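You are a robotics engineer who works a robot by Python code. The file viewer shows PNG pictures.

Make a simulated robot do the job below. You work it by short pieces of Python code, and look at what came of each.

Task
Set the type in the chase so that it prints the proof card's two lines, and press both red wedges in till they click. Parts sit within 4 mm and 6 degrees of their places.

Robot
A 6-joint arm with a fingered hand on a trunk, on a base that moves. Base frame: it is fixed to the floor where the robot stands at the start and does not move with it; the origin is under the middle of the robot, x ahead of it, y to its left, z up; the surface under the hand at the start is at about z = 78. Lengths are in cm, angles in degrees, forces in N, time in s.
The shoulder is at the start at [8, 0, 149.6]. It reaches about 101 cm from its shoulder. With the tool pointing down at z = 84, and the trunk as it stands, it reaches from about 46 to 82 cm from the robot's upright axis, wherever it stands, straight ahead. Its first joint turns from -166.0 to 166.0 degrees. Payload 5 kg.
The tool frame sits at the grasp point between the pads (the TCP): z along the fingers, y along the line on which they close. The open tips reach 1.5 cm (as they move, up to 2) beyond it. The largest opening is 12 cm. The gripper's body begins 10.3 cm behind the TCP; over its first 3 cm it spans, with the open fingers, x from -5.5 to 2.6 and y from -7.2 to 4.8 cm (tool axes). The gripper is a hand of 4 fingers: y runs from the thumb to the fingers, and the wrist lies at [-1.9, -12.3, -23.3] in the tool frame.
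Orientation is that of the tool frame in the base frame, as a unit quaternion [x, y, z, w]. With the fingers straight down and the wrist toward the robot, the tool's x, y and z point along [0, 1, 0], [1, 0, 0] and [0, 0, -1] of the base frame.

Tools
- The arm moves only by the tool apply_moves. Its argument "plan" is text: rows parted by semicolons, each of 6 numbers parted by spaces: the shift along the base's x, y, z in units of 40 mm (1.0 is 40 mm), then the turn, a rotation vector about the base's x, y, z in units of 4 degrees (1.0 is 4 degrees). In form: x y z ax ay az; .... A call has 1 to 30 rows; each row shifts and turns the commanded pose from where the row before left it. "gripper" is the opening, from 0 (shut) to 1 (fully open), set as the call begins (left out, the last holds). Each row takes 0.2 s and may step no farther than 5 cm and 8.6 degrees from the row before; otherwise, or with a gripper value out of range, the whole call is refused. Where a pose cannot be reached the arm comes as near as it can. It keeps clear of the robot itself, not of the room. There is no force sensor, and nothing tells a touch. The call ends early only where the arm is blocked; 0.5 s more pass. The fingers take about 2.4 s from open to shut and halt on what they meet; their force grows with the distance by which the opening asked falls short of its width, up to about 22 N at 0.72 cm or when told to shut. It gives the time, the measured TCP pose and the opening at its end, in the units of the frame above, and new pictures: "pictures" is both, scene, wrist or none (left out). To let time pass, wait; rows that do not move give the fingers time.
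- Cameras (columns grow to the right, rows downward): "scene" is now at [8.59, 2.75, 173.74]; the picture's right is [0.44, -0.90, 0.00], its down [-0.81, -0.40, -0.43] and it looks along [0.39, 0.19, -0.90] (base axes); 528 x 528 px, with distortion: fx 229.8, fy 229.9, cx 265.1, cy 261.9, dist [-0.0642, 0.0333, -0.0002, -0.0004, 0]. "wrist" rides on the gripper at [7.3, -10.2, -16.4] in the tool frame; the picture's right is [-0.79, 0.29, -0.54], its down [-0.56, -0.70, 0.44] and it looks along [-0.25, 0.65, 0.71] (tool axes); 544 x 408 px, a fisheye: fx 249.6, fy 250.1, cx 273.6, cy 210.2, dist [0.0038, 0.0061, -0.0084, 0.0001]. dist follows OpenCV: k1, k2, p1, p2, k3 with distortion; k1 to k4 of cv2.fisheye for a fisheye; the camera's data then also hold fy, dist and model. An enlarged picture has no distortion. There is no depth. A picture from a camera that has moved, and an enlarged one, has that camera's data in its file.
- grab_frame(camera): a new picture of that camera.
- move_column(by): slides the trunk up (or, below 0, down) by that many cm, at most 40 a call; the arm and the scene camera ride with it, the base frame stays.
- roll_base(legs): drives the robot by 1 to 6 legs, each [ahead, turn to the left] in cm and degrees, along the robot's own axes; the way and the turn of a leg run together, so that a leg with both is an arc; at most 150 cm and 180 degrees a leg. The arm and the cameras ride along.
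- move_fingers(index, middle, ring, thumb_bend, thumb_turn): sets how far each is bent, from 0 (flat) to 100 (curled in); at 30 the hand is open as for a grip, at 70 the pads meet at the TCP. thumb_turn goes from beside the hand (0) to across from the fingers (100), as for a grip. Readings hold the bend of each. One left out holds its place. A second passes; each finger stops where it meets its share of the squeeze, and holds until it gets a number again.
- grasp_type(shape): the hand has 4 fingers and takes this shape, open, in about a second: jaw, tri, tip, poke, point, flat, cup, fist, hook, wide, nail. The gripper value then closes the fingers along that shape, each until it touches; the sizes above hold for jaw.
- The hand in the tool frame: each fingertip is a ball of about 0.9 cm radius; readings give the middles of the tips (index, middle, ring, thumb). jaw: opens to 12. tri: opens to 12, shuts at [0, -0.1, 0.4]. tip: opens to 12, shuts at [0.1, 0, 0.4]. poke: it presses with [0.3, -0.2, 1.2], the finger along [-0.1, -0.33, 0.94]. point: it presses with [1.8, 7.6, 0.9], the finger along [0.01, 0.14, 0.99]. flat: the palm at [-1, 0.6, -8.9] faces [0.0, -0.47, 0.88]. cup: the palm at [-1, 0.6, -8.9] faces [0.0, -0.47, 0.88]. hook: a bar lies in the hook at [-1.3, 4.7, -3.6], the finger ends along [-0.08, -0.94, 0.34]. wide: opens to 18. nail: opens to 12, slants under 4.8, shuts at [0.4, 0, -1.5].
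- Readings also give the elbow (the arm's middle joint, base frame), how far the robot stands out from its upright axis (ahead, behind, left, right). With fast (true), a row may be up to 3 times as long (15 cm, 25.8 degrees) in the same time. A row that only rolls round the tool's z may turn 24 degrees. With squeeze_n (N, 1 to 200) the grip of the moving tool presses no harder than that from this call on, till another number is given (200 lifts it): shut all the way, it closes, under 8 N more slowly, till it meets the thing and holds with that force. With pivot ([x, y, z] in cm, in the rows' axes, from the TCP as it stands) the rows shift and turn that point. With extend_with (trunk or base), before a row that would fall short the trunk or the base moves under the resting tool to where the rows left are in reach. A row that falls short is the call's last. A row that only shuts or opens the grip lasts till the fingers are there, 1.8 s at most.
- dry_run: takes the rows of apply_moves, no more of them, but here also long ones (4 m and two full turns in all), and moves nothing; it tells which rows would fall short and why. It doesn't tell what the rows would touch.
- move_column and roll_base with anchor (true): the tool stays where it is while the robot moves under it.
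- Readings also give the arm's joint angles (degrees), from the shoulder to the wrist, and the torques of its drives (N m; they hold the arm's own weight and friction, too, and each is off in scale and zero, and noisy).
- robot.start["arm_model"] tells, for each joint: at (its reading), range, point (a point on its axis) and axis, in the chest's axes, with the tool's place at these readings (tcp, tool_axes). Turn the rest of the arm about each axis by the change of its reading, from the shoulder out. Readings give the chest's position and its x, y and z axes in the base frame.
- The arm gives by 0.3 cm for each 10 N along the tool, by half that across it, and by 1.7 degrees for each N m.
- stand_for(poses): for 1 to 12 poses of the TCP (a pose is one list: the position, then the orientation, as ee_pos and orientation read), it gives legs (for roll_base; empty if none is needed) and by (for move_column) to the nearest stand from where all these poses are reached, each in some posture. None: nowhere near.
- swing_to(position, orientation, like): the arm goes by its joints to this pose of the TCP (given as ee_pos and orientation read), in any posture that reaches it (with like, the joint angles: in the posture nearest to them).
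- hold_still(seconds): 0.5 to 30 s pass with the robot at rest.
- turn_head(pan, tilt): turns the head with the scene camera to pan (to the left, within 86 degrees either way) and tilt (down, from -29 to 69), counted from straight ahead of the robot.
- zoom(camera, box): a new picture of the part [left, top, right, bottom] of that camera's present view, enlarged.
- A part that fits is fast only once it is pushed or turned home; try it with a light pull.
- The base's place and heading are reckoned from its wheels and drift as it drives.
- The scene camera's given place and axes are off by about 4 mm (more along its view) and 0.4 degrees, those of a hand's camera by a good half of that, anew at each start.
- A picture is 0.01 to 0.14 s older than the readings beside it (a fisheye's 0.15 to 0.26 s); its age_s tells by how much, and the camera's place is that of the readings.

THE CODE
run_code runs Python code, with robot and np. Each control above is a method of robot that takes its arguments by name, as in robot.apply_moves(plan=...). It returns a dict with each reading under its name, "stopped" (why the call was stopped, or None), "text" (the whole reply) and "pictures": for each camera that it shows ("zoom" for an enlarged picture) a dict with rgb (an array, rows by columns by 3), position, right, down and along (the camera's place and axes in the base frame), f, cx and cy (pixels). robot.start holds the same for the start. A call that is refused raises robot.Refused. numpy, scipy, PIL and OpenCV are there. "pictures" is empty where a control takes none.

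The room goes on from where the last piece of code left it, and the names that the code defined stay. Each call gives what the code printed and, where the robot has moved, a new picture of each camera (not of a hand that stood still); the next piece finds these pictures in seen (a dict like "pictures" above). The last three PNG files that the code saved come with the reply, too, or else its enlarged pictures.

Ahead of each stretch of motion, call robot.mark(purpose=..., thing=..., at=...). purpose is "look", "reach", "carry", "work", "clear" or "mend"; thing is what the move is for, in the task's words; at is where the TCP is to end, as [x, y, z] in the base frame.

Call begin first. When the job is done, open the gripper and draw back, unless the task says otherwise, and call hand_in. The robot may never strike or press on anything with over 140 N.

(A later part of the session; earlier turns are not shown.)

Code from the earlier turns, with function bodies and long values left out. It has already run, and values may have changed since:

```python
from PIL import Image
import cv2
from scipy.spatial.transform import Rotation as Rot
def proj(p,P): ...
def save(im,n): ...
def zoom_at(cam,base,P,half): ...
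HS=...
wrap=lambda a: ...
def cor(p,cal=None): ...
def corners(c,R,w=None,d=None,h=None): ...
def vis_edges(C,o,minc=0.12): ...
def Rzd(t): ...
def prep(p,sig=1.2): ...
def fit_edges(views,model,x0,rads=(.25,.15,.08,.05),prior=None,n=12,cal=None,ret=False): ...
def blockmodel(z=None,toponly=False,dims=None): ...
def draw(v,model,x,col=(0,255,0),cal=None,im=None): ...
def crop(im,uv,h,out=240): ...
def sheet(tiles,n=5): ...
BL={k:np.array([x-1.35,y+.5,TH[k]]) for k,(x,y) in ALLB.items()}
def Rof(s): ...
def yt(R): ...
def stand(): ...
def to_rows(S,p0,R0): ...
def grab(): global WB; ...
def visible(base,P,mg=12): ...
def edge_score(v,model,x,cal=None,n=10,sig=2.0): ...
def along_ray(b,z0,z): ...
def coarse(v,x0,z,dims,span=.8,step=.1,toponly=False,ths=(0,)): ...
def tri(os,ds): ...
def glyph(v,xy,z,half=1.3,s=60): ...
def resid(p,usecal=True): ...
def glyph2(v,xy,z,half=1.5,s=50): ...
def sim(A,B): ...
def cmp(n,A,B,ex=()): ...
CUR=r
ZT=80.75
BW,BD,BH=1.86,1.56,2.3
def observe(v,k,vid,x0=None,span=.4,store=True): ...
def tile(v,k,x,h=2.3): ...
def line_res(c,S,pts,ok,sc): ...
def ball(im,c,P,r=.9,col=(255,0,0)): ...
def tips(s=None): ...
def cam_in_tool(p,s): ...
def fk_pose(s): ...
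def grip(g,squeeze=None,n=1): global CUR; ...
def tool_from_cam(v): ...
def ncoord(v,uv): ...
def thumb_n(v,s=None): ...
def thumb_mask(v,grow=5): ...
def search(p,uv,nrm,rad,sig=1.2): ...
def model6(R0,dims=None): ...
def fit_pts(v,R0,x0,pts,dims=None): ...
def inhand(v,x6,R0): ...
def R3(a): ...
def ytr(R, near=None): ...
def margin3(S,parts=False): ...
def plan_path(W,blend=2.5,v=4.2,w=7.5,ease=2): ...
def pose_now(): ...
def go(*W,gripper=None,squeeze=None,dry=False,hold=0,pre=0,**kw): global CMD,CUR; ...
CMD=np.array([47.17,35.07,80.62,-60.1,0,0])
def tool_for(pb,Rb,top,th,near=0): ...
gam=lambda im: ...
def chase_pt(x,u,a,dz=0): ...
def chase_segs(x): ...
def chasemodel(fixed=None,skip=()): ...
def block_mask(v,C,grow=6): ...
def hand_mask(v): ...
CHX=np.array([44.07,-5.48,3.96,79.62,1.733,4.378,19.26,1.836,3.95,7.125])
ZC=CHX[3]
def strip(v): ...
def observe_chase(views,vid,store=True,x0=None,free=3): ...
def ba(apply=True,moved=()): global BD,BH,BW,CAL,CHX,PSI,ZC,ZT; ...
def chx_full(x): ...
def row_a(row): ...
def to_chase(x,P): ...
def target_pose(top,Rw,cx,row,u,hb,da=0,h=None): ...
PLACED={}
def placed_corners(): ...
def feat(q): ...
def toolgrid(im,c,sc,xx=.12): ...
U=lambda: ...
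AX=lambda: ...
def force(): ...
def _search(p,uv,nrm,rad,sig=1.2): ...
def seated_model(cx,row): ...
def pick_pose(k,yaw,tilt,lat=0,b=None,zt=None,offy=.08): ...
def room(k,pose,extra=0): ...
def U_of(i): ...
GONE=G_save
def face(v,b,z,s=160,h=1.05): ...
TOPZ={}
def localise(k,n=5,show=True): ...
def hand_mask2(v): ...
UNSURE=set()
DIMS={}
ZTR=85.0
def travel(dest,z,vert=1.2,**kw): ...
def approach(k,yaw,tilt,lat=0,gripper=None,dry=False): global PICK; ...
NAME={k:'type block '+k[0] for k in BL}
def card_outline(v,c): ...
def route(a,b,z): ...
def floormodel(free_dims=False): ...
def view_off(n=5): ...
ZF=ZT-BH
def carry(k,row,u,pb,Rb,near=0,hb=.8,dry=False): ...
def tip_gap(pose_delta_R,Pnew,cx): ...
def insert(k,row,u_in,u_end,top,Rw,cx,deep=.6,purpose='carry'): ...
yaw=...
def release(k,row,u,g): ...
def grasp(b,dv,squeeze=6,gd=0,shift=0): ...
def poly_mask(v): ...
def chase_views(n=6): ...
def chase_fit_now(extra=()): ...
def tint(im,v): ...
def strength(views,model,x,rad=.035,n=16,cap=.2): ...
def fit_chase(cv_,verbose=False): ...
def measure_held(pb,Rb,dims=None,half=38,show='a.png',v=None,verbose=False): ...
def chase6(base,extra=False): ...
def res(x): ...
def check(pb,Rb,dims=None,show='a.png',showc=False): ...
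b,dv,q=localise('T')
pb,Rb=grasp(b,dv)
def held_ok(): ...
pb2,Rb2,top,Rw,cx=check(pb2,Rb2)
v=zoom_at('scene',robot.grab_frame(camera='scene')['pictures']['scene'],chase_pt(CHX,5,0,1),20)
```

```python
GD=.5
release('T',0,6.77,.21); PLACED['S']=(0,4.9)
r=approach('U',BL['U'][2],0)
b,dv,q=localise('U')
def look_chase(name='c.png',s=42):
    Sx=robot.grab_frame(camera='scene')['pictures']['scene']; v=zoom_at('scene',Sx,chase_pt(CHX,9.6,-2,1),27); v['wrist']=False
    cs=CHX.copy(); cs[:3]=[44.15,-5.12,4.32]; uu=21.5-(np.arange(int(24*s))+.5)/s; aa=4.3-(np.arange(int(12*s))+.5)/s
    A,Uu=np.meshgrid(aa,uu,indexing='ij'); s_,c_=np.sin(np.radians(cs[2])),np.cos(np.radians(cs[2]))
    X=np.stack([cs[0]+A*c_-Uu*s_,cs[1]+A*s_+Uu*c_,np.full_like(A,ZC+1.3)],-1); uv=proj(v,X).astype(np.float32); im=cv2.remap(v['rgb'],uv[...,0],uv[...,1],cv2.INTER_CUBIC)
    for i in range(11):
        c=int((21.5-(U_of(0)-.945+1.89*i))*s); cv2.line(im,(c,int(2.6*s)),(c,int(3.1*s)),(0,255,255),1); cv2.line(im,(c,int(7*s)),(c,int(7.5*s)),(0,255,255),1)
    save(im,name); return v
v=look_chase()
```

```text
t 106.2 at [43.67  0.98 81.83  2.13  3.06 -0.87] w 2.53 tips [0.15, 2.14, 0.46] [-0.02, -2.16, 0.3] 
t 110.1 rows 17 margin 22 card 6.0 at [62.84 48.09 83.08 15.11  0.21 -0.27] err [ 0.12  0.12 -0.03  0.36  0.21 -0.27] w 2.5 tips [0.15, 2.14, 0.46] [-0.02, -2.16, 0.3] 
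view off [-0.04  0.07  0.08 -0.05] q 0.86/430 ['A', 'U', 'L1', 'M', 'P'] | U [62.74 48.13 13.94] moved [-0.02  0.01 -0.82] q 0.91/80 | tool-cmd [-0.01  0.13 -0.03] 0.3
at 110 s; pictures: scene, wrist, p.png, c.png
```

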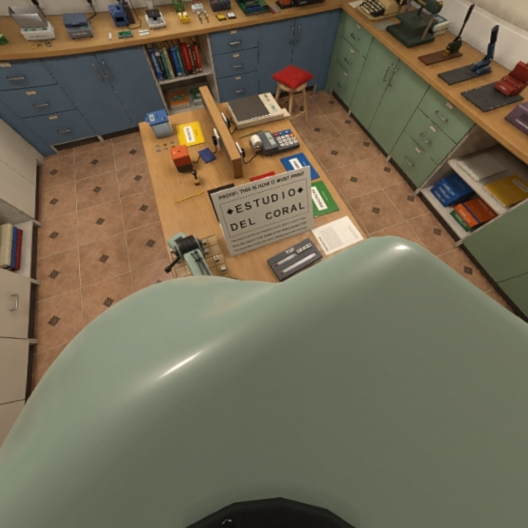

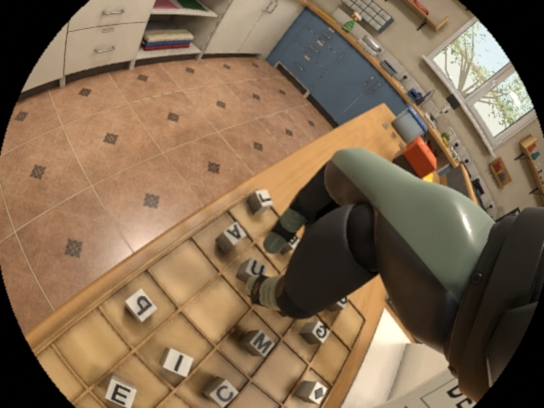

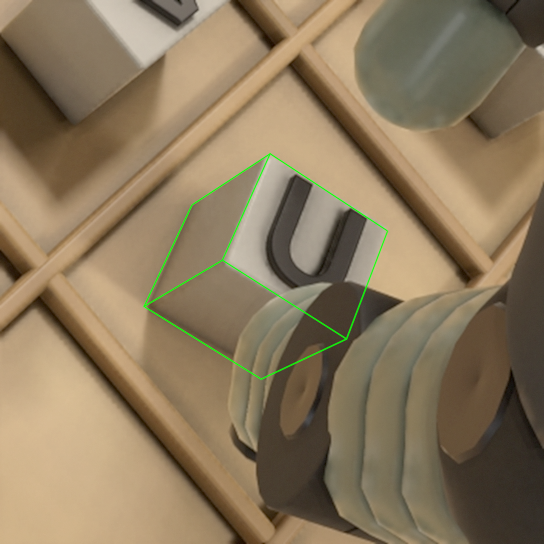

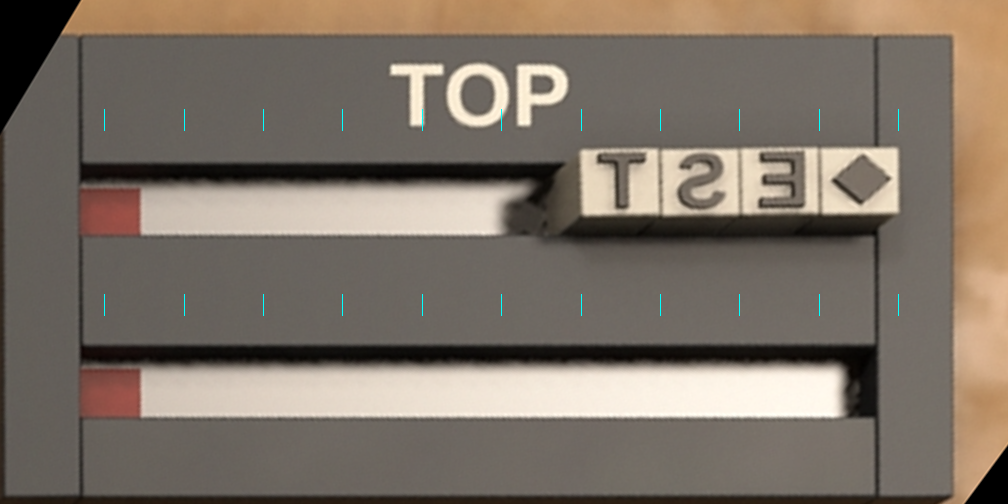

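```python
def fetch(b,dv,row,u_hover,near=0,shift=0,gd=0,squeeze=7.5):
    global pb2,Rb2,top,Rw,cx
    k=PICK['k']; pb,Rb=grasp(b,dv,squeeze,gd,shift); held_ok()
    grab(); pb2,Rb2,top,Rw,hv=measure_held(pb,Rb,DIMS.get(k),show='p.png')
    assert np.degrees(Rot.from_matrix(Rb2@Rb.T).magnitude())<14
    carry(k,row,u_hover,pb2,Rb2,near,hb=.95); held_ok()
    pb2,Rb2,top,Rw,cx=check(pb2,Rb2,DIMS.get(k),showc=abs(near)>45)
def put(k,row,u_in,u_end,g=.21,deep=.65,need=.3):
    global pb2,Rb2,top,Rw,cx
    insert(k,row,u_in,u_end,top,Rw,cx,deep)
    pb2,Rb2,top,Rw,cx=check(pb2,Rb2,DIMS.get(k)); F=to_chase(cx,corners(top,Rw,*DIMS.get(k,(None,)*3))[4:])
    assert F[:,2].mean()<-need and force()[0]<3.5,'not in'
    release(k,row,F[:,0].mean(),g)
fetch(b,dv,0,U_of(4)+.55)
```

```text
t 111.1 rows 3 margin 39 card 13.2 at [63.05 47.96 80.78 14.22  0.39 -0.13] err [ 0.26  0.1  -0.2   0.28  0.39 -0.13] w 2.5 tips [0.15, 2.14, 0.46] [-0.02, -2.16, 0.3] 
t 112.6 at [63.03 47.97 80.8  14.22  0.39 -0.13] w 1.12 tips [0.25, 1.28, 0.48] [-0.04, -1.75, 0.32] 
held: in tool [ 0.3  -0.21 -0.14] change [ 0.16  0.03 -0.21] [ 0.2 -0.8 -1. ] q 0.91/145 s 56 off 0.03 | top [62.69 48.22 81.14] up [-0.3  0.5] th 15.1
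t 116.3 rows 17 margin 21 card 6.4 at [43.72  3.5  82.93  3.33  0.71 -0.59] err [ 0.08  0.1  -0.01  0.17 -0.07 -0.43] w 1.11 tips [0.25, 1.28, 0.48] [-0.04, -1.75, 0.32] 
held: in tool [ 0.25 -0.19 -0.08] change [-0.04  0.02  0.06] [ 0.8 -1.1 -0.8] q 0.88/144 s 68 off 0.05 | top [43.56  3.8  82.98] up [0.4 1.2] th 5.1
chase [-0.07  0.01 -0.03 -0.03] q 1.00/454 foot u 9.21 a 0.20 z 0.88 a range -0.60 1.00 tool z-cmd -0.01
at 116 s; pictures: scene, wrist, p.png, a.png
```

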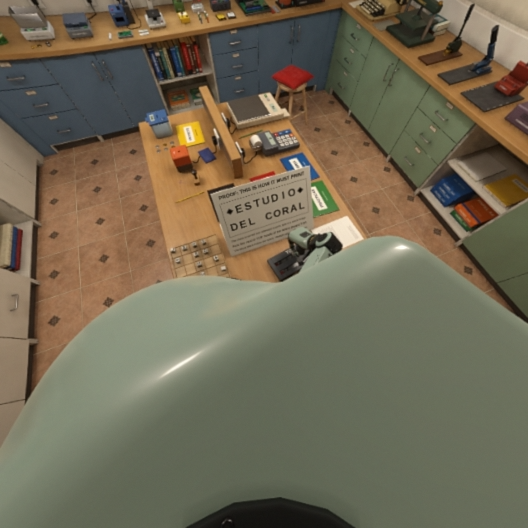

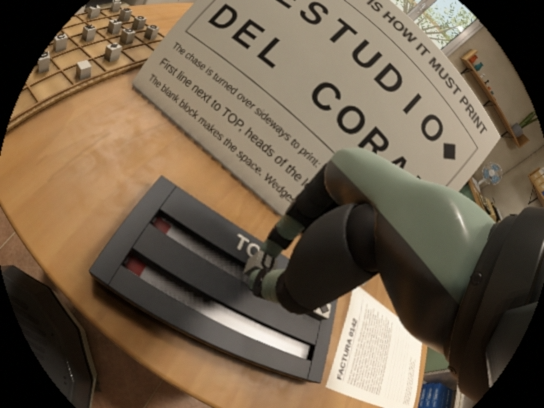

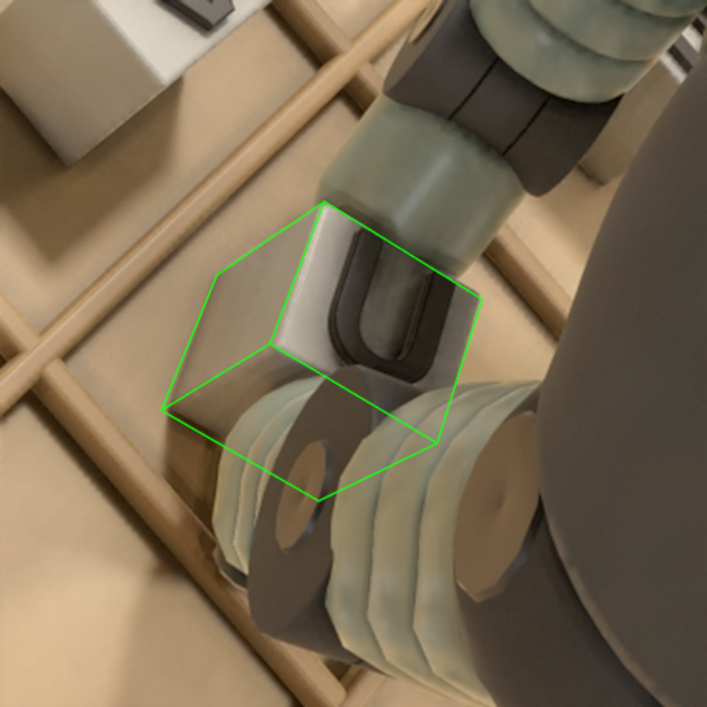

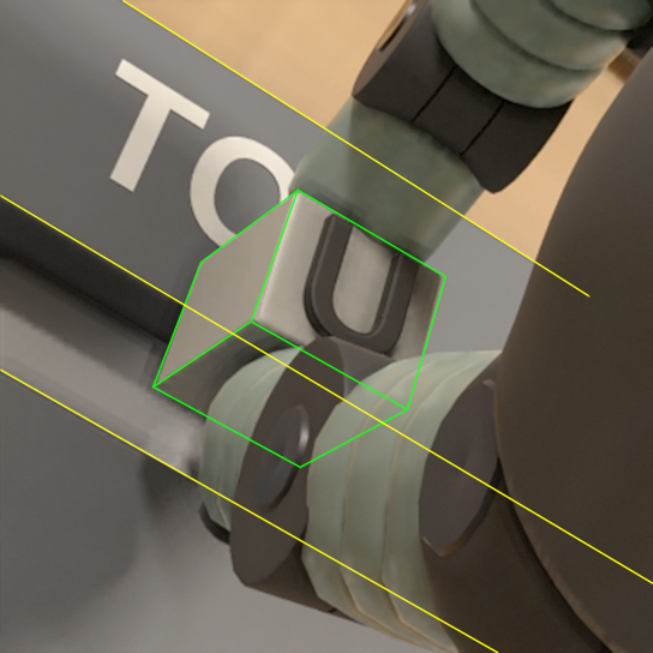

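```python
put('U',0,6.77+1.87+.25,6.77+1.87)
GD=.43
print(room('D1',pick_pose('D1',BL['D1'][2]-90,-8,0,offy=0)))
r=approach('D1',BL['D1'][2]-90,-5)
b,dv,q=localise('D1'); v=look_chase()
```

```text
depth 0.38 tip gap 0.14
t 117.7 rows 6 margin 40 card 6.3 at [43.64  2.84 81.53  2.28  2.02 -0.45] err [ 0.18  0.07 -0.15  0.1   0.11  0.21] w 1.11 tips [0.25, 1.28, 0.48] [-0.04, -1.75, 0.32] 
force [-2.6 -3.2]
held: in tool [ 0.28 -0.19 -0.11] change [ 0.02 -0.   -0.03] [ 1.1 -0.1  0.2] q 0.93/142 s 72 off 0.03 | top [43.21  3.2  81.81] up [1.6 0.2] th 3.9
chase [-0.22  0.04 -0.    0.04] q 0.99/514 foot u 8.63 a -0.08 z -0.36 a range -0.87 0.71 tool z-cmd -0.03
t 119.4 at [43.65  2.81 81.55  2.36  1.94 -0.53] w 2.46 tips [0.14, 2.23, 0.51] [-0.01, -2.31, 0.29] 
(np.float64(0.48), 'W1')
t 122.4 rows 14 margin 27 card 7.1 at [48.03 40.73 83.17 68.18 -4.88 -0.12] err [ 0.14  0.16 -0.02  0.13  0.12 -0.12] w 2.46 tips [0.14, 2.23, 0.51] [-0.01, -2.31, 0.29] 
view off [-0.05  0.1   0.11  0.  ] q 0.77/418 ['D1', 'D2', 'E2', 'C', 'R'] | D1 [ 47.86  40.71 158.41] moved [0.02 0.04 0.36] q 0.84/87 | tool-cmd [ 0.05 -0.01 -0.07] 0.1
at 122 s; pictures: scene, wrist, a.png, p.png, c.png
```

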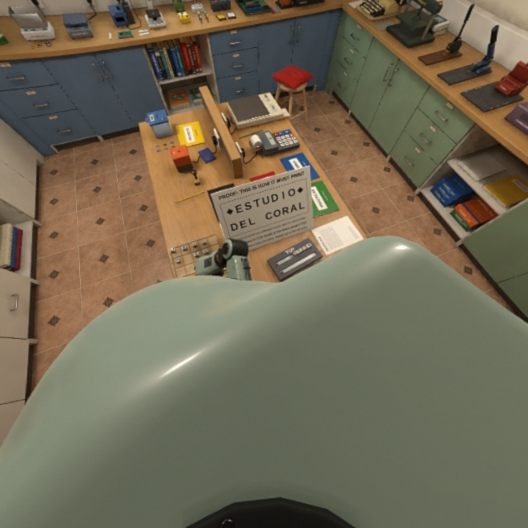

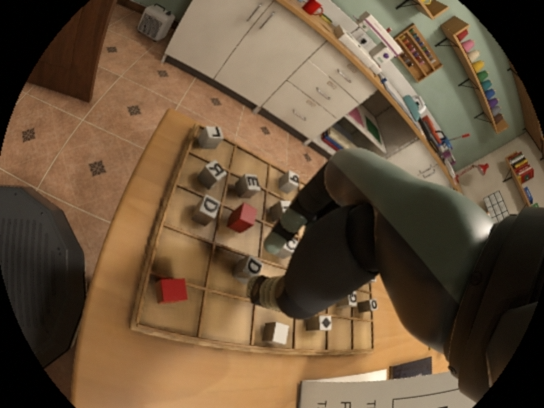

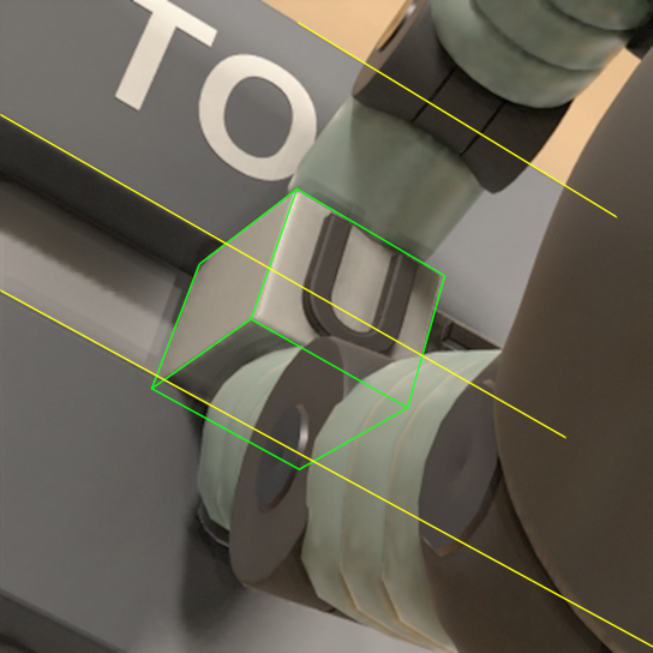

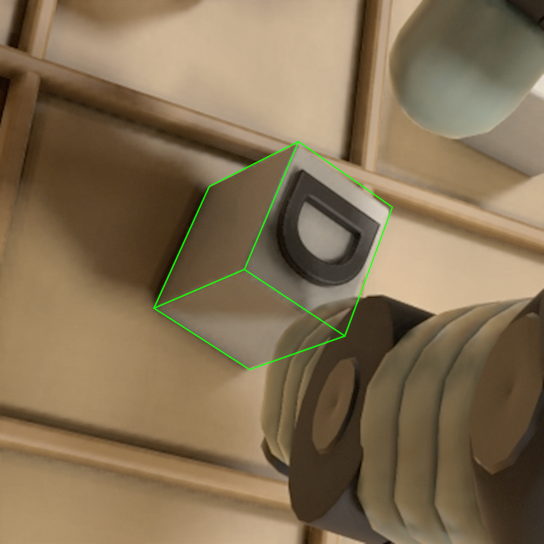

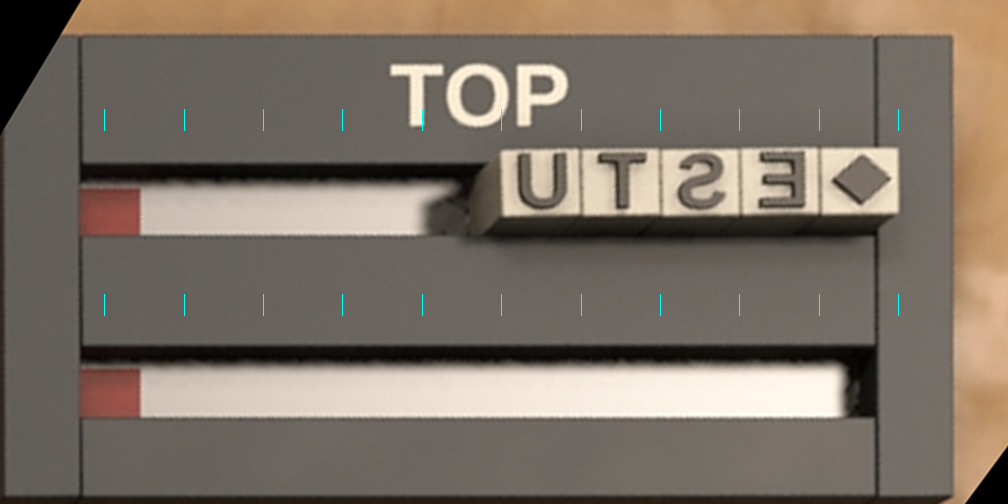

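```python
fetch(b,dv,1,1.4,near=-86)
```

```text
t 123.4 rows 3 margin 31 card 11.6 at [48.07 40.76 81.03 68.66 -4.77 -0.08] err [ 0.16  0.04 -0.07  0.25  0.23 -0.08] w 2.46 tips [0.14, 2.23, 0.51] [-0.01, -2.31, 0.29] 
t 124.7 at [48.04 40.77 81.02 68.66 -4.77 -0.08] w 1.76 tips [0.21, 1.54, 0.39] [0.02, -1.78, 0.27] 
held: in tool [ 0.11 -0.13  0.08] change [ 0.01 -0.01 -0.05] [-1.5 -1.5 -1.8] q 0.98/128 s 58 off 0.00 | top [47.86 40.73 80.9 ] up [-1.8 -0.9] th 160.5
t 130.1 rows 25 margin 20 card 9.2 at [ 39.63  -4.39  83.2  -87.33  -3.41   1.23] err [ 0.13  0.12  0.03  0.36  0.07 -0.12] w 1.68 tips [0.22, 1.47, 0.5] [0.02, -1.78, 0.27] 
held: in tool [ 0.14 -0.14  0.1 ] change [ 0.03 -0.02  0.02] [ 0.6 -1.  -0.1] q 0.90/141 s 62 off -0.02 | top [39.78 -4.42 83.17] up [ 0.9 -0.6] th 4.5
chase [-0.01 -0.09  0.05  0.17] q 0.88/229 foot u 1.46 a 0.16 z 0.87 a range -0.63 0.95 tool z-cmd -0.07
at 130 s; pictures: scene, wrist, p.png, a.png, b.png
```

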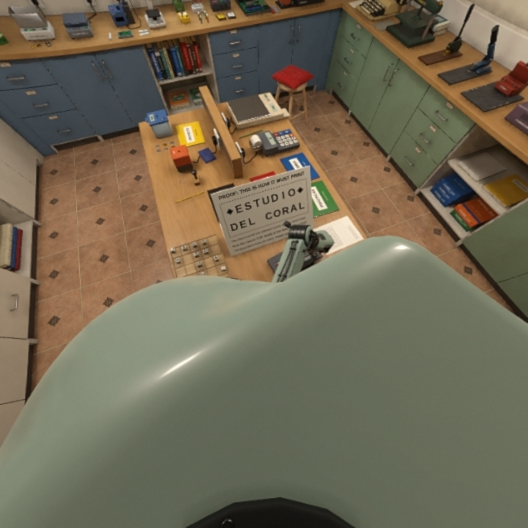

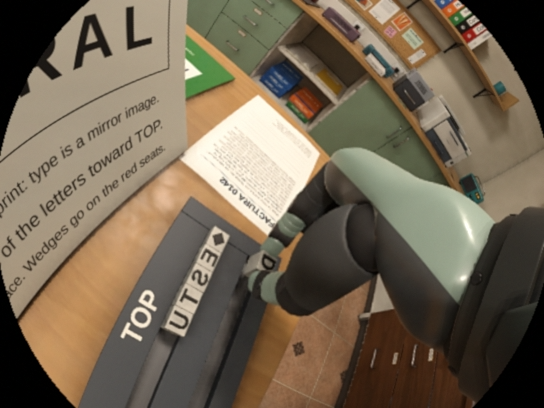

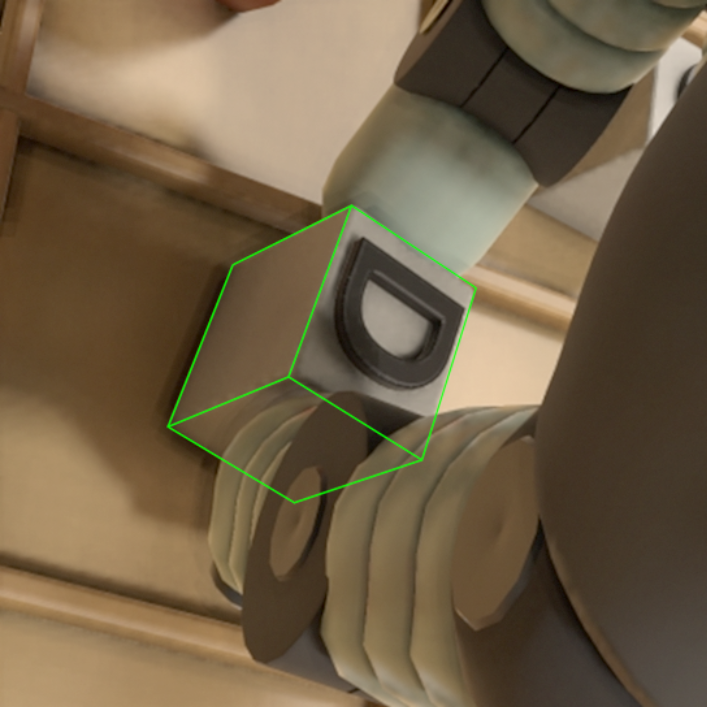

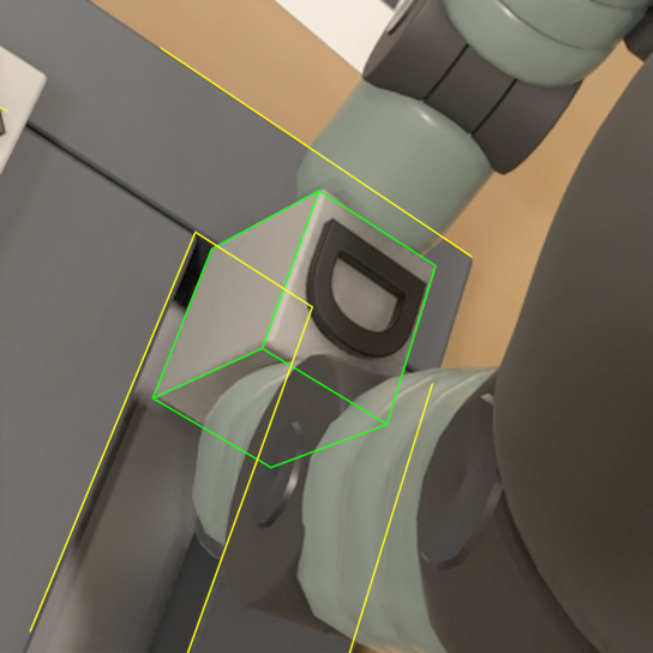

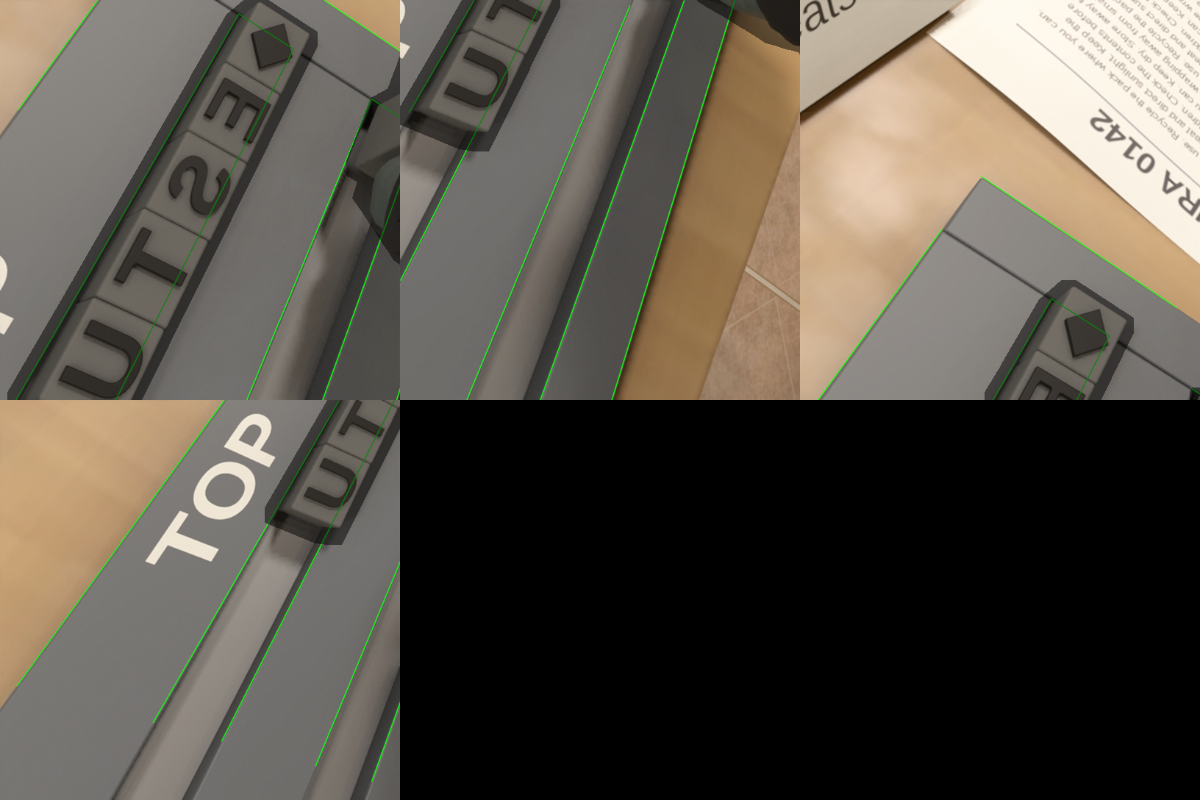

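```python
put('D1',1,1.27,1.27)
HW=2.72; TOPZ['W1']=TOPZ['W2']=ZF+HW; DIMS['W1']=DIMS['W2']=(BW,BD,HW)
BL['W1']=along_ray(np.array([46.8,45.27,-9.87]),80.75,ZF+HW-.25)[0]+[.05,.1,0]; BL['W2']=np.array([40.72,37.52,-75.6]); UNSURE|={'W1','W2'}
def room(k,pose,extra=0):
    R=R3(pose[3:])[0]; H=HS.copy(); H[:3,1]+=extra; H[7:10,1]-=extra; X=pose[:3]+H[:,:3]@R.T; out=(9,None)
    for j,b in BL.items():
        if j==k or j in GONE: continue
        L=(X-[b[0],b[1],TOPZ.get(j,ZT+.1)-1.15])@Rzd(b[2]); d=np.linalg.norm(np.maximum(np.abs(L)-[BD/2,BW/2,1.15],0),axis=1)-H[:,3]
        if d.min()<out[0]: out=(round(float(d.min()),2),j)
    return out
yaw=BL['E2'][2]-90
for tilt in (0,-5,-10): print(tilt,[(l,room('E2',pick_pose('E2',yaw,tilt,l,offy=-.1))) for l in (0,-.15,-.3)],margin3(pick_pose('E2',yaw,tilt)+[0,0,4,0,0,0]))
r=approach('E2',yaw,-4,lat=-.2)
b,dv,q=localise('W1'); BL['W1']=b; UNSURE.discard('W1'); Image.open('p.png').save('w.png')
b,dv,q=localise('E2'); print(room('E2',pick_pose('E2',yaw,-4,-.2,offy=-.1))); v=look_chase()
```

```text
depth 0.65 tip gap 0.16
t 131.5 rows 6 margin 47 card 11.0 at [ 39.53  -4.57  81.79 -88.15  -2.51   0.84] err [ 0.21  0.12  0.14 -0.11  0.11  0.13] w 1.62 tips [0.22, 1.47, 0.5] [0.02, -1.78, 0.27] 
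force [3.2 0.4]
held: in tool [-0.12 -0.15 -0.09] change [-0.26 -0.   -0.19] [-2.3 10.9  0.2] q 0.98/121 s 58 off -0.03 | top [39.36 -4.48 81.92] up [-10.9   1.8] th 4.0
chase [-0.03  0.07 -0.09  0.1 ] q 0.92/216 foot u 1.13 a 0.18 z -0.27 a range -0.60 0.96 tool z-cmd 0.07
Traceback (most recent call last):
  File "code94", line 1, in <module>
    put('D1',1,1.27,1.27)
    ~~~^^^^^^^^^^^^^^^^^^
  File "code91", line 12, in put
    assert F[:,2].mean()<-need and force()[0]<3.5,'not in'
           ^^^^^^^^^^^^^^^^^^^^^^^^^^^^^^^^^^^^^^
AssertionError: not in
at 131 s; pictures: scene, wrist, a.png
```

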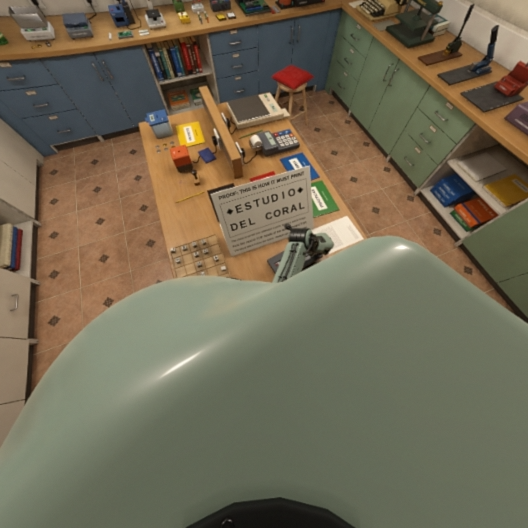

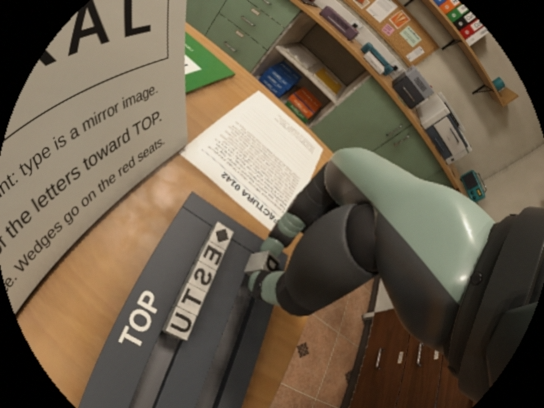

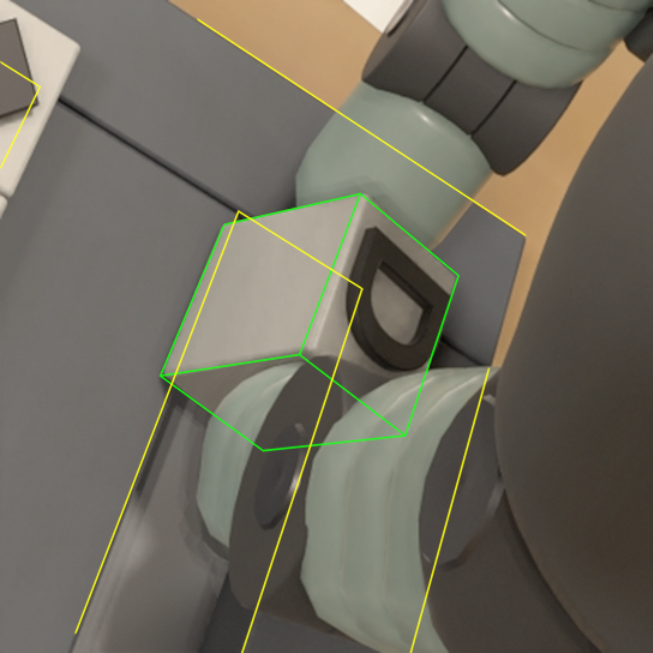

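```python
def debias(top,k=.11):
    d=np.array(cor(WB)['position'])-top; return top+k*d/np.linalg.norm(d)
T=target_pose(debias(top),Rw,cx,1,1.27,.35); print(np.round(T-CMD,2))
robot.mark(purpose='mend',thing='type block D, caught on the lip',at=T[:3].tolist())
go(CMD+[0,0,.5,0,0,0],T,v=.4,w=4,ease=0,blend=.15,hold=2); print(force())
pb2,Rb2,top,Rw,cx=check(pb2,Rb2,showc=True)
```

```text
[  0.15   0.01   0.56   0.69 -10.94   2.28]
t 133.1 rows 6 margin 40 card 9.2 at [ 39.67  -4.62  82.19 -87.24 -13.37   2.86] err [ 0.2   0.05 -0.02  0.1   0.18 -0.13] w 1.62 tips [0.22, 1.47, 0.5] [0.02, -1.78, 0.27] 
[ 0.9 -4.2]
held: in tool [-0.15 -0.15 -0.27] change [-0.03  0.   -0.18] [5.5 4.5 0. ] q 0.88/129 s 61 off 0.02 | top [39.53 -4.55 82.53] up [-4.3 -5.2] th 2.6
chase [-0.07 -0.04 -0.13  0.14] q 0.94/230 foot u 1.44 a 0.17 z 0.28 a range -0.63 0.97 tool z-cmd -0.12
at 133 s; pictures: scene, wrist, a.png, b.png
```

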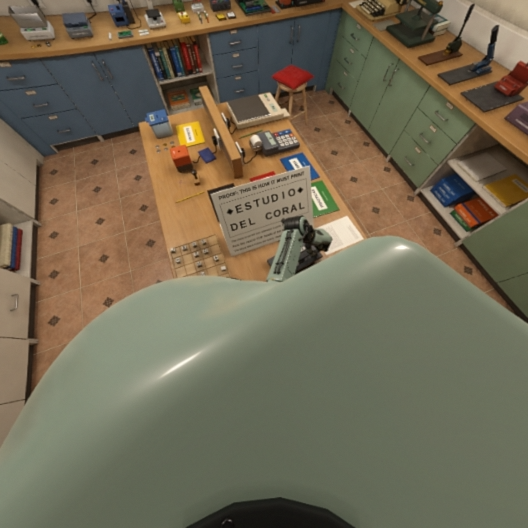

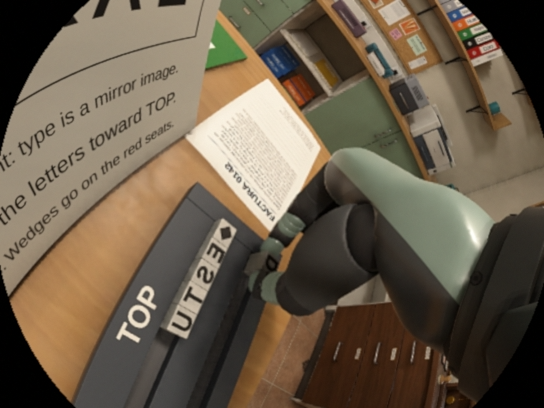

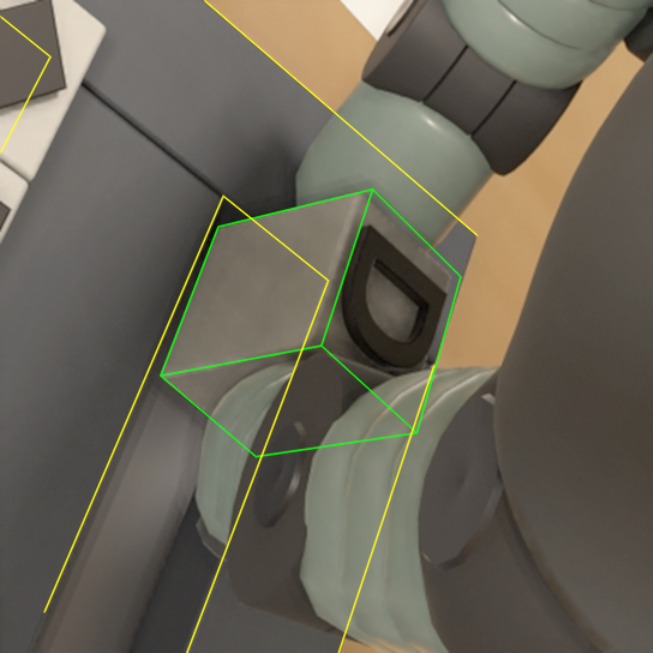

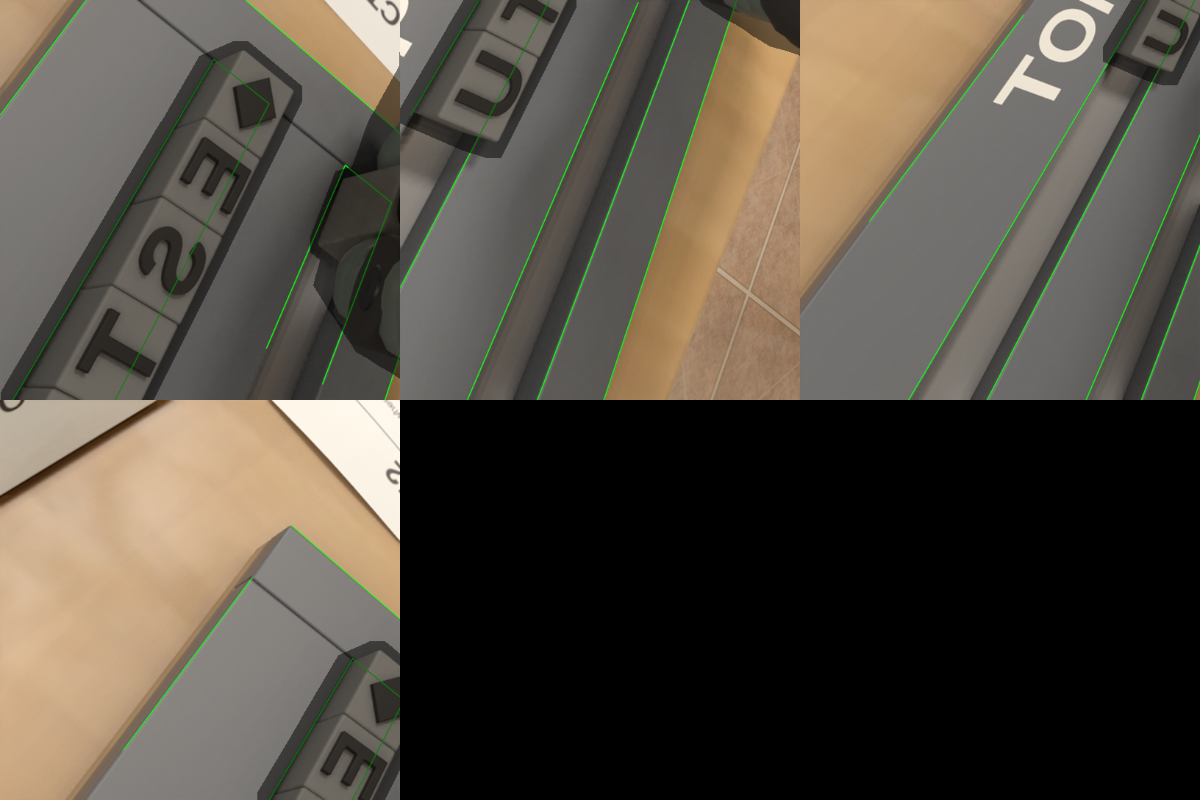

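```python
def glyph_mask(v,top,Rw,dims=None):
    w_,d_,h_=dims or (BW,BD,BH); c=cor(v); C=corners(top+Rw[:,2]*.14,Rw,w_-.2,d_+.1,.14); reg=np.zeros((544,544),np.uint8)
    cv2.fillConvexPoly(reg,cv2.convexHull(np.round(proj(c,C)).astype(np.int32)),1); reg=(reg>0)&~v['_mask']
    g=cv2.GaussianBlur(v['rgb'].astype(np.float32).mean(2),(0,0),1.2)
    if reg.sum()<200: return np.zeros((544,544),bool)
    lo,hi=np.percentile(g[reg],[8,85])
    if lo>.62*hi: return np.zeros((544,544),bool)
    m=reg&(g<lo+.33*(hi-lo)); return cv2.dilate(m.astype(np.uint8),np.ones((9,9),np.uint8))>0
def measure_held(pb,Rb,dims=None,half=38,show='a.png',v=None,verbose=False):
    P,R=tool_from_cam(WB); v=v or zoom_at('wrist',WB,P+R@[0,0,.9],half); v['_mask']=thumb_mask(v); P,R=tool_from_cam(v)
    R0=R@Rb; x0=np.r_[P+R@pb,0,0,0]; m=model6(R0,dims); best=None
    if dims is None: v['_mask']=v['_mask']|glyph_mask(v,x0[:3],R0)
    ti,tt=np.array(CUR['fingertips'][0]),np.array(CUR['fingertips'][3]); mid=P+R@((ti+tt)/2); k=0 if abs(Rb[1,0])>.7 else 1
    def RW(x): return Rot.from_rotvec(np.radians(x[3:6])).as_matrix()@R0
    prior=lambda x:np.r_[np.full(40,((x[:3]-mid)@RW(x)[:,k])*.12),x[3:6]*.002]
    starts=[(0,0,0,0,(.07,.05,.035))]+[(dx,dz,rx,ry,(.12,.07,.04)) for rx,ry in ((0,0),(-4,0),(4,0),(0,5),(0,-5),(0,10),(0,-10)) for dx,dz in ((0,0),(0,-.18),(0,.15),(.12,0),(-.12,0))]
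    for dx,dz,rx,ry,rads in starts:
        dR=Rot.from_rotvec(np.radians(R@[rx,ry,0])); xs=np.r_[mid+dR.apply(x0[:3]-mid)+R@[dx,0,dz],np.degrees(dR.as_rotvec())]; Rw=RW(xs); xs[:3]-=((xs[:3]-mid)@Rw[:,k])*Rw[:,k]
        try: x,q=fit_edges([v],m,xs,rads=rads,n=16,prior=prior)
        except Exception as e: continue
        off=(x[:3]-mid)@RW(x)[:,k]; rv=R.T@x[3:6]; sc=strength([v],m,x)-60*max(0,abs(off)-.06)-1.2*np.hypot(rv[0],rv[2])-.4*abs(rv[1])
        if verbose: print(np.round(R.T@(x[:3]-x0[:3]),2),np.round(rv,1),round(sc,1))
        if best is None or sc>best[0]: best=(sc,x,q,off)
    sc,x,q,off=best; pb2,Rb2=inhand(v,x,R0); Rw=RW(x)
    if show: save(cv2.resize(gam(draw(v,m,x)),None,fx=1.2,fy=1.2),show)
    print('held: in tool',np.round(pb2,2),'change',np.round(pb2-pb,2),np.round(np.degrees(Rot.from_matrix(Rb2@Rb.T).as_rotvec()),1),'q %.2f/%d'%q,'s %.0f off %.2f'%(sc,off),'| top',np.round(x[:3],2),'up',np.round(np.degrees(Rw[:2,2]),1),'th %.1f'%np.degrees(np.arctan2(Rw[1,0],Rw[0,0])))
    return pb2,Rb2,x[:3],Rw,v
pb2=np.array([-.12,-.15,-.09]); Rb2=Rot.from_rotvec(np.radians([-5.5,-4.5,0])).as_matrix()@Rb2
pb2,Rb2,top,Rw,cx=check(pb2,Rb2)
```

```text
held: in tool [-0.13 -0.14 -0.12] change [-0.01  0.01 -0.03] [ 1.7  2.1 -1. ] q 0.94/125 s 54 off -0.02 | top [39.51 -4.55 82.39] up [-2.  -1.8] th 4.8
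chase [-0.07 -0.04 -0.13  0.14] q 0.94/230 foot u 1.32 a 0.05 z 0.11 a range -0.75 0.85 tool z-cmd -0.12
at 133 s; pictures: a.png
```

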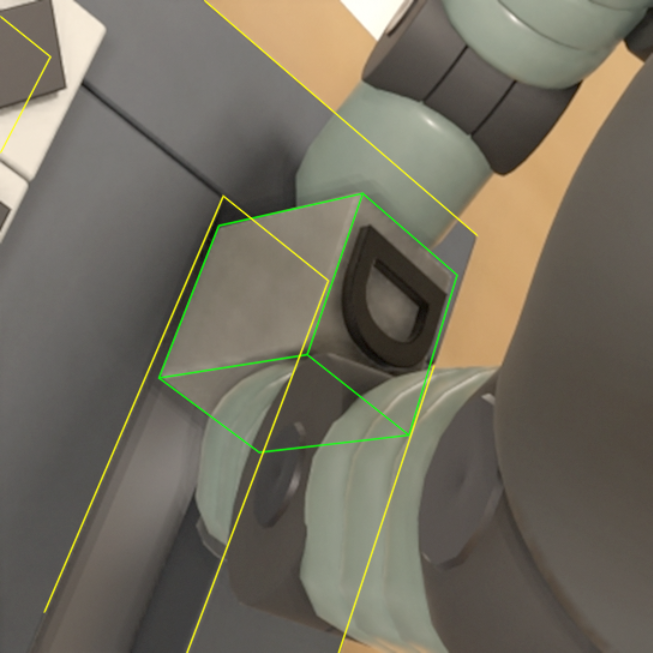

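```python
def insert(k,row,u_in,u_end,top,Rw,cx,deep=.6,purpose='carry',da=0):
    h=DIMS.get(k,(0,0,BH))[2]; Pv,Rv=tool_from_cam(WB); z0=to_chase(cx,top)[2]-h; tp=debias(top,.08)
    T=target_pose(top,Rw,cx,row,u_in,-deep,h=h); g=tip_gap(R3(T[3:])[0]@R3(CMD[3:])[0].T@Rv,Pv+T[:3]-CMD[:3],cx)
    d=deep-max(0,.14-g); print('depth %.2f tip gap %.2f'%(d,g+deep-d)); dz=tp[2]-top[2]
    W=[target_pose(tp,Rw,cx,row,u_in,min(.45,z0+.05)+dz,da,h=h),target_pose(tp,Rw,cx,row,u_in,-d+dz,da,h=h)]
    if abs(u_end-u_in)>.01: W.append(target_pose(tp,Rw,cx,row,u_end,-d+dz,da,h=h))
    robot.mark(purpose=purpose,thing=NAME[k],at=W[-1][:3].tolist())
    go(*W,v=(.42 if abs(u_end-u_in)<1 else .5) if z0>.4 else .2,w=2.5,ease=0,blend=[(.1,.1),(.2,.15)][:len(W)-1],hold=2); print('force',force())
insert('D1',1,1.27,1.27,top,Rw,cx,.65,'mend',da=-.02)
pb2,Rb2,top,Rw,cx=check(pb2,Rb2)
```

```text
depth 0.37 tip gap 0.14
t 134.4 rows 6 margin 37 card 8.1 at [ 39.6   -4.75  81.7  -88.43 -15.16   1.37] err [ 0.16 -0.04 -0.03  0.1   0.5   0.1 ] w 1.62 tips [0.22, 1.47, 0.5] [0.02, -1.78, 0.27] 
force [ 0.1 -2.9]
held: in tool [-0.11 -0.16 -0.21] change [ 0.02 -0.01 -0.09] [ 0.2 -2.6 -0.1] q 0.97/119 s 42 off -0.00 | top [39.5  -4.59 82.11] up [ 2.4 -0.4] th 4.0
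chase [-0.17 -0.09 -0.04  0.15] q 0.84/363 foot u 1.29 a -0.03 z -0.17 a range -0.81 0.76 tool z-cmd -0.01
at 134 s; pictures: scene, wrist, a.png
```

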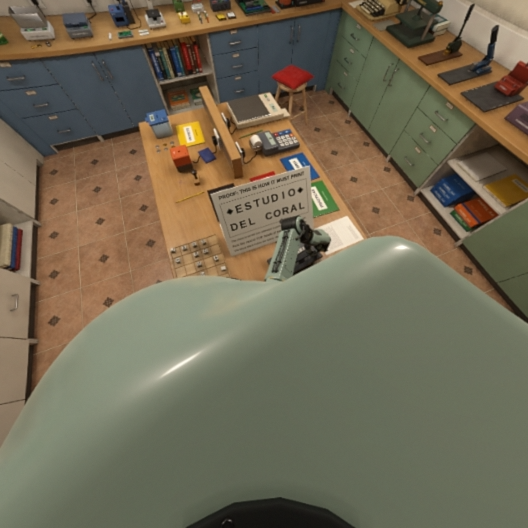

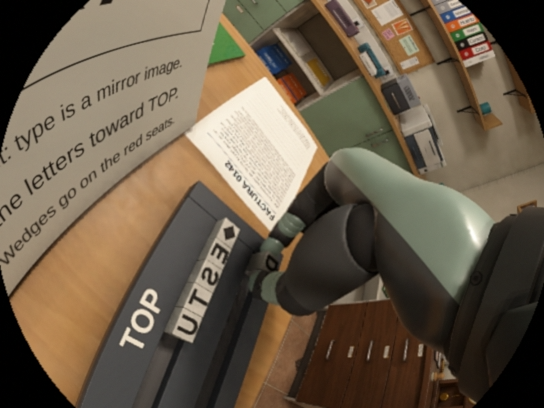

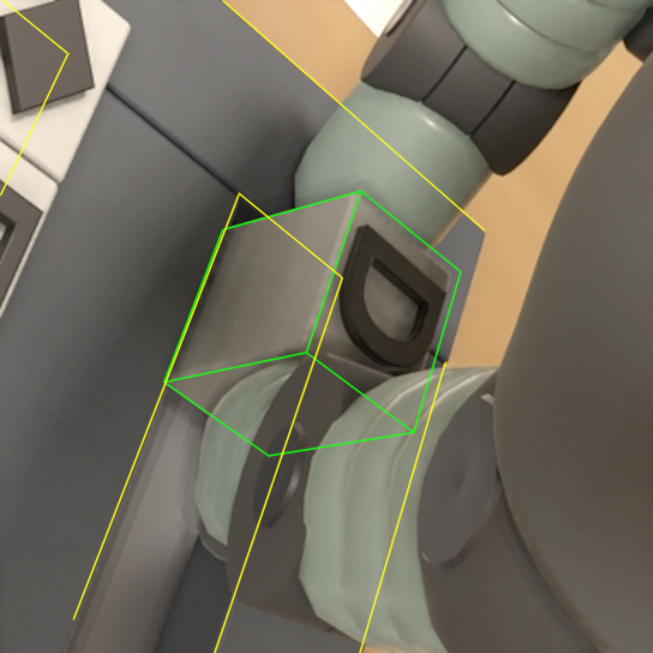

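```python
release('D1',1,1.28,.21)
HW=2.72; TOPZ['W1']=TOPZ['W2']=ZF+HW; DIMS['W1']=DIMS['W2']=(BW,BD,HW)
BL['W1']=along_ray(np.array([46.8,45.27,-9.87]),80.75,ZF+HW-.25)[0]+[.0,.1,0]; BL['W2']=np.array([40.72,37.52,-75.6]); UNSURE|={'W1','W2'}
def room(k,pose,extra=0):
    R=R3(pose[3:])[0]; H=HS.copy(); H[:3,1]+=extra; H[7:10,1]-=extra; X=pose[:3]+H[:,:3]@R.T; out=(9,None)
    for j,b in BL.items():
        if j==k or j in GONE: continue
        L=(X-[b[0],b[1],TOPZ.get(j,ZT+.1)-1.15])@Rzd(b[2]); d=np.linalg.norm(np.maximum(np.abs(L)-[BD/2,BW/2,1.15],0),axis=1)-H[:,3]
        if d.min()<out[0]: out=(round(float(d.min()),2),j)
    return out
yaw=BL['E2'][2]-90
for tilt in (0,-5,-10): print(tilt,[(l,room('E2',pick_pose('E2',yaw,tilt,l,offy=-.1))) for l in (0,-.15,-.3)],margin3(pick_pose('E2',yaw,tilt)+[0,0,4,0,0,0]))
H=pick_pose('E2',yaw,-4,-.2)+[0,0,2.15,0,0,0]; S=travel(H,ZTR,hold=2,dry=True,w=8.2)
```

```text
t 135.9 at [ 39.61  -4.74  81.72 -88.43 -15.16   1.37] w 2.58 tips [0.1, 2.17, 0.52] [-0.04, -2.27, 0.25] 
0 [(0, (0.09, 'W1')), (-0.15, (0.21, 'W1')), (-0.3, (0.34, 'W1'))] [10.74923261]
-5 [(0, (0.02, 'W1')), (-0.15, (0.14, 'W1')), (-0.3, (0.26, 'W1'))] [13.22620647]
-10 [(0, (-0.05, 'W1')), (-0.15, (0.06, 'W1')), (-0.3, (0.17, 'W1'))] [15.97562427]
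rows 29 margin 14 card 8.9 every row is in reach
at 136 s; pictures: scene, wrist
```

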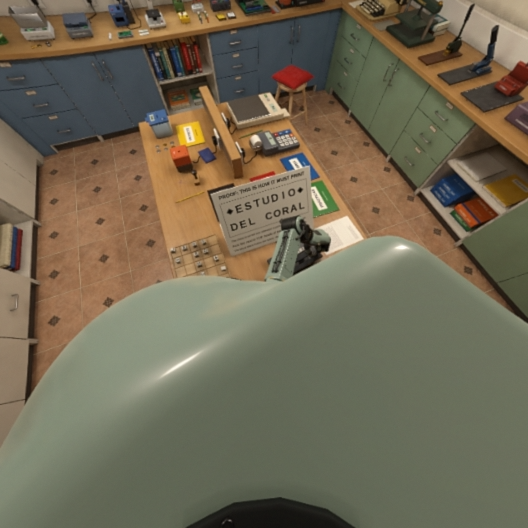

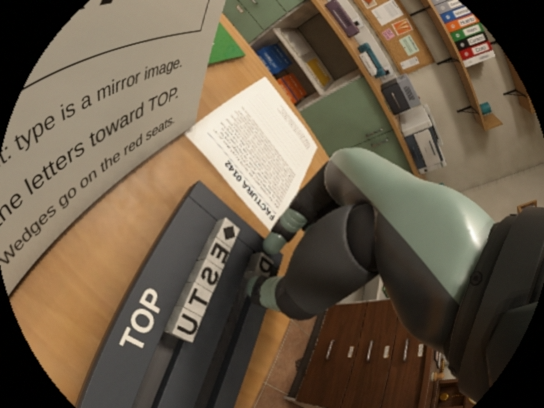

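```python
def approach(k,yaw,tilt,lat=0,gripper=None,dry=False):
    global PICK
    PICK=dict(k=k,dyaw=yaw-BL[k][2],tilt=tilt,lat=lat); H=pick_pose(k,yaw,tilt,lat,zt=max(ZT,TOPZ.get(k,ZT)),offy=0); H[2]+=2.2
    if not dry: robot.mark(purpose='reach',thing=NAME[k],at=H[:3].tolist())
    return travel(H,ZTR,hold=2,gripper=gripper,dry=dry,w=8.2)
r=approach('E2',yaw,-2,lat=-.2)
b,dv,q=localise('W1'); BL['W1']=b; UNSURE.discard('W1'); Image.open('p.png').save('w.png')
b,dv,q=localise('E2'); print(room('E2',pick_pose('E2',yaw,-2,-.2,offy=-.1))); v=look_chase()
```

```text
t 141.9 rows 29 margin 13 card 8.9 at [ 47.66  50.03  83.24 108.75  -1.92  -0.38] err [-0.02  0.08  0.    0.42  0.08 -0.38] w 2.62 tips [0.1, 2.17, 0.52] [-0.04, -2.27, 0.25] 
view off [-0.04  0.08  0.17 -0.05] q 0.83/491 ['R', 'L2', 'E2', 'D2', 'C'] | W1 [46.73 45.58 -9.85] moved [-0.03  0.12  0.02] q 0.94/83 | tool-cmd [-0.05 -0.05 -0.01] 0.4
view off [-0.04  0.08  0.17 -0.06] q 0.83/491 ['R', 'L2', 'E2', 'D2', 'C'] | E2 [ 47.37  49.89 198.51] moved [-0.01  0.04  0.18] q 0.96/89 | tool-cmd [-0.05 -0.05 -0.01] 0.4
(0.15, 'W1')
at 142 s; pictures: scene, wrist, w.png, p.png, c.png
```

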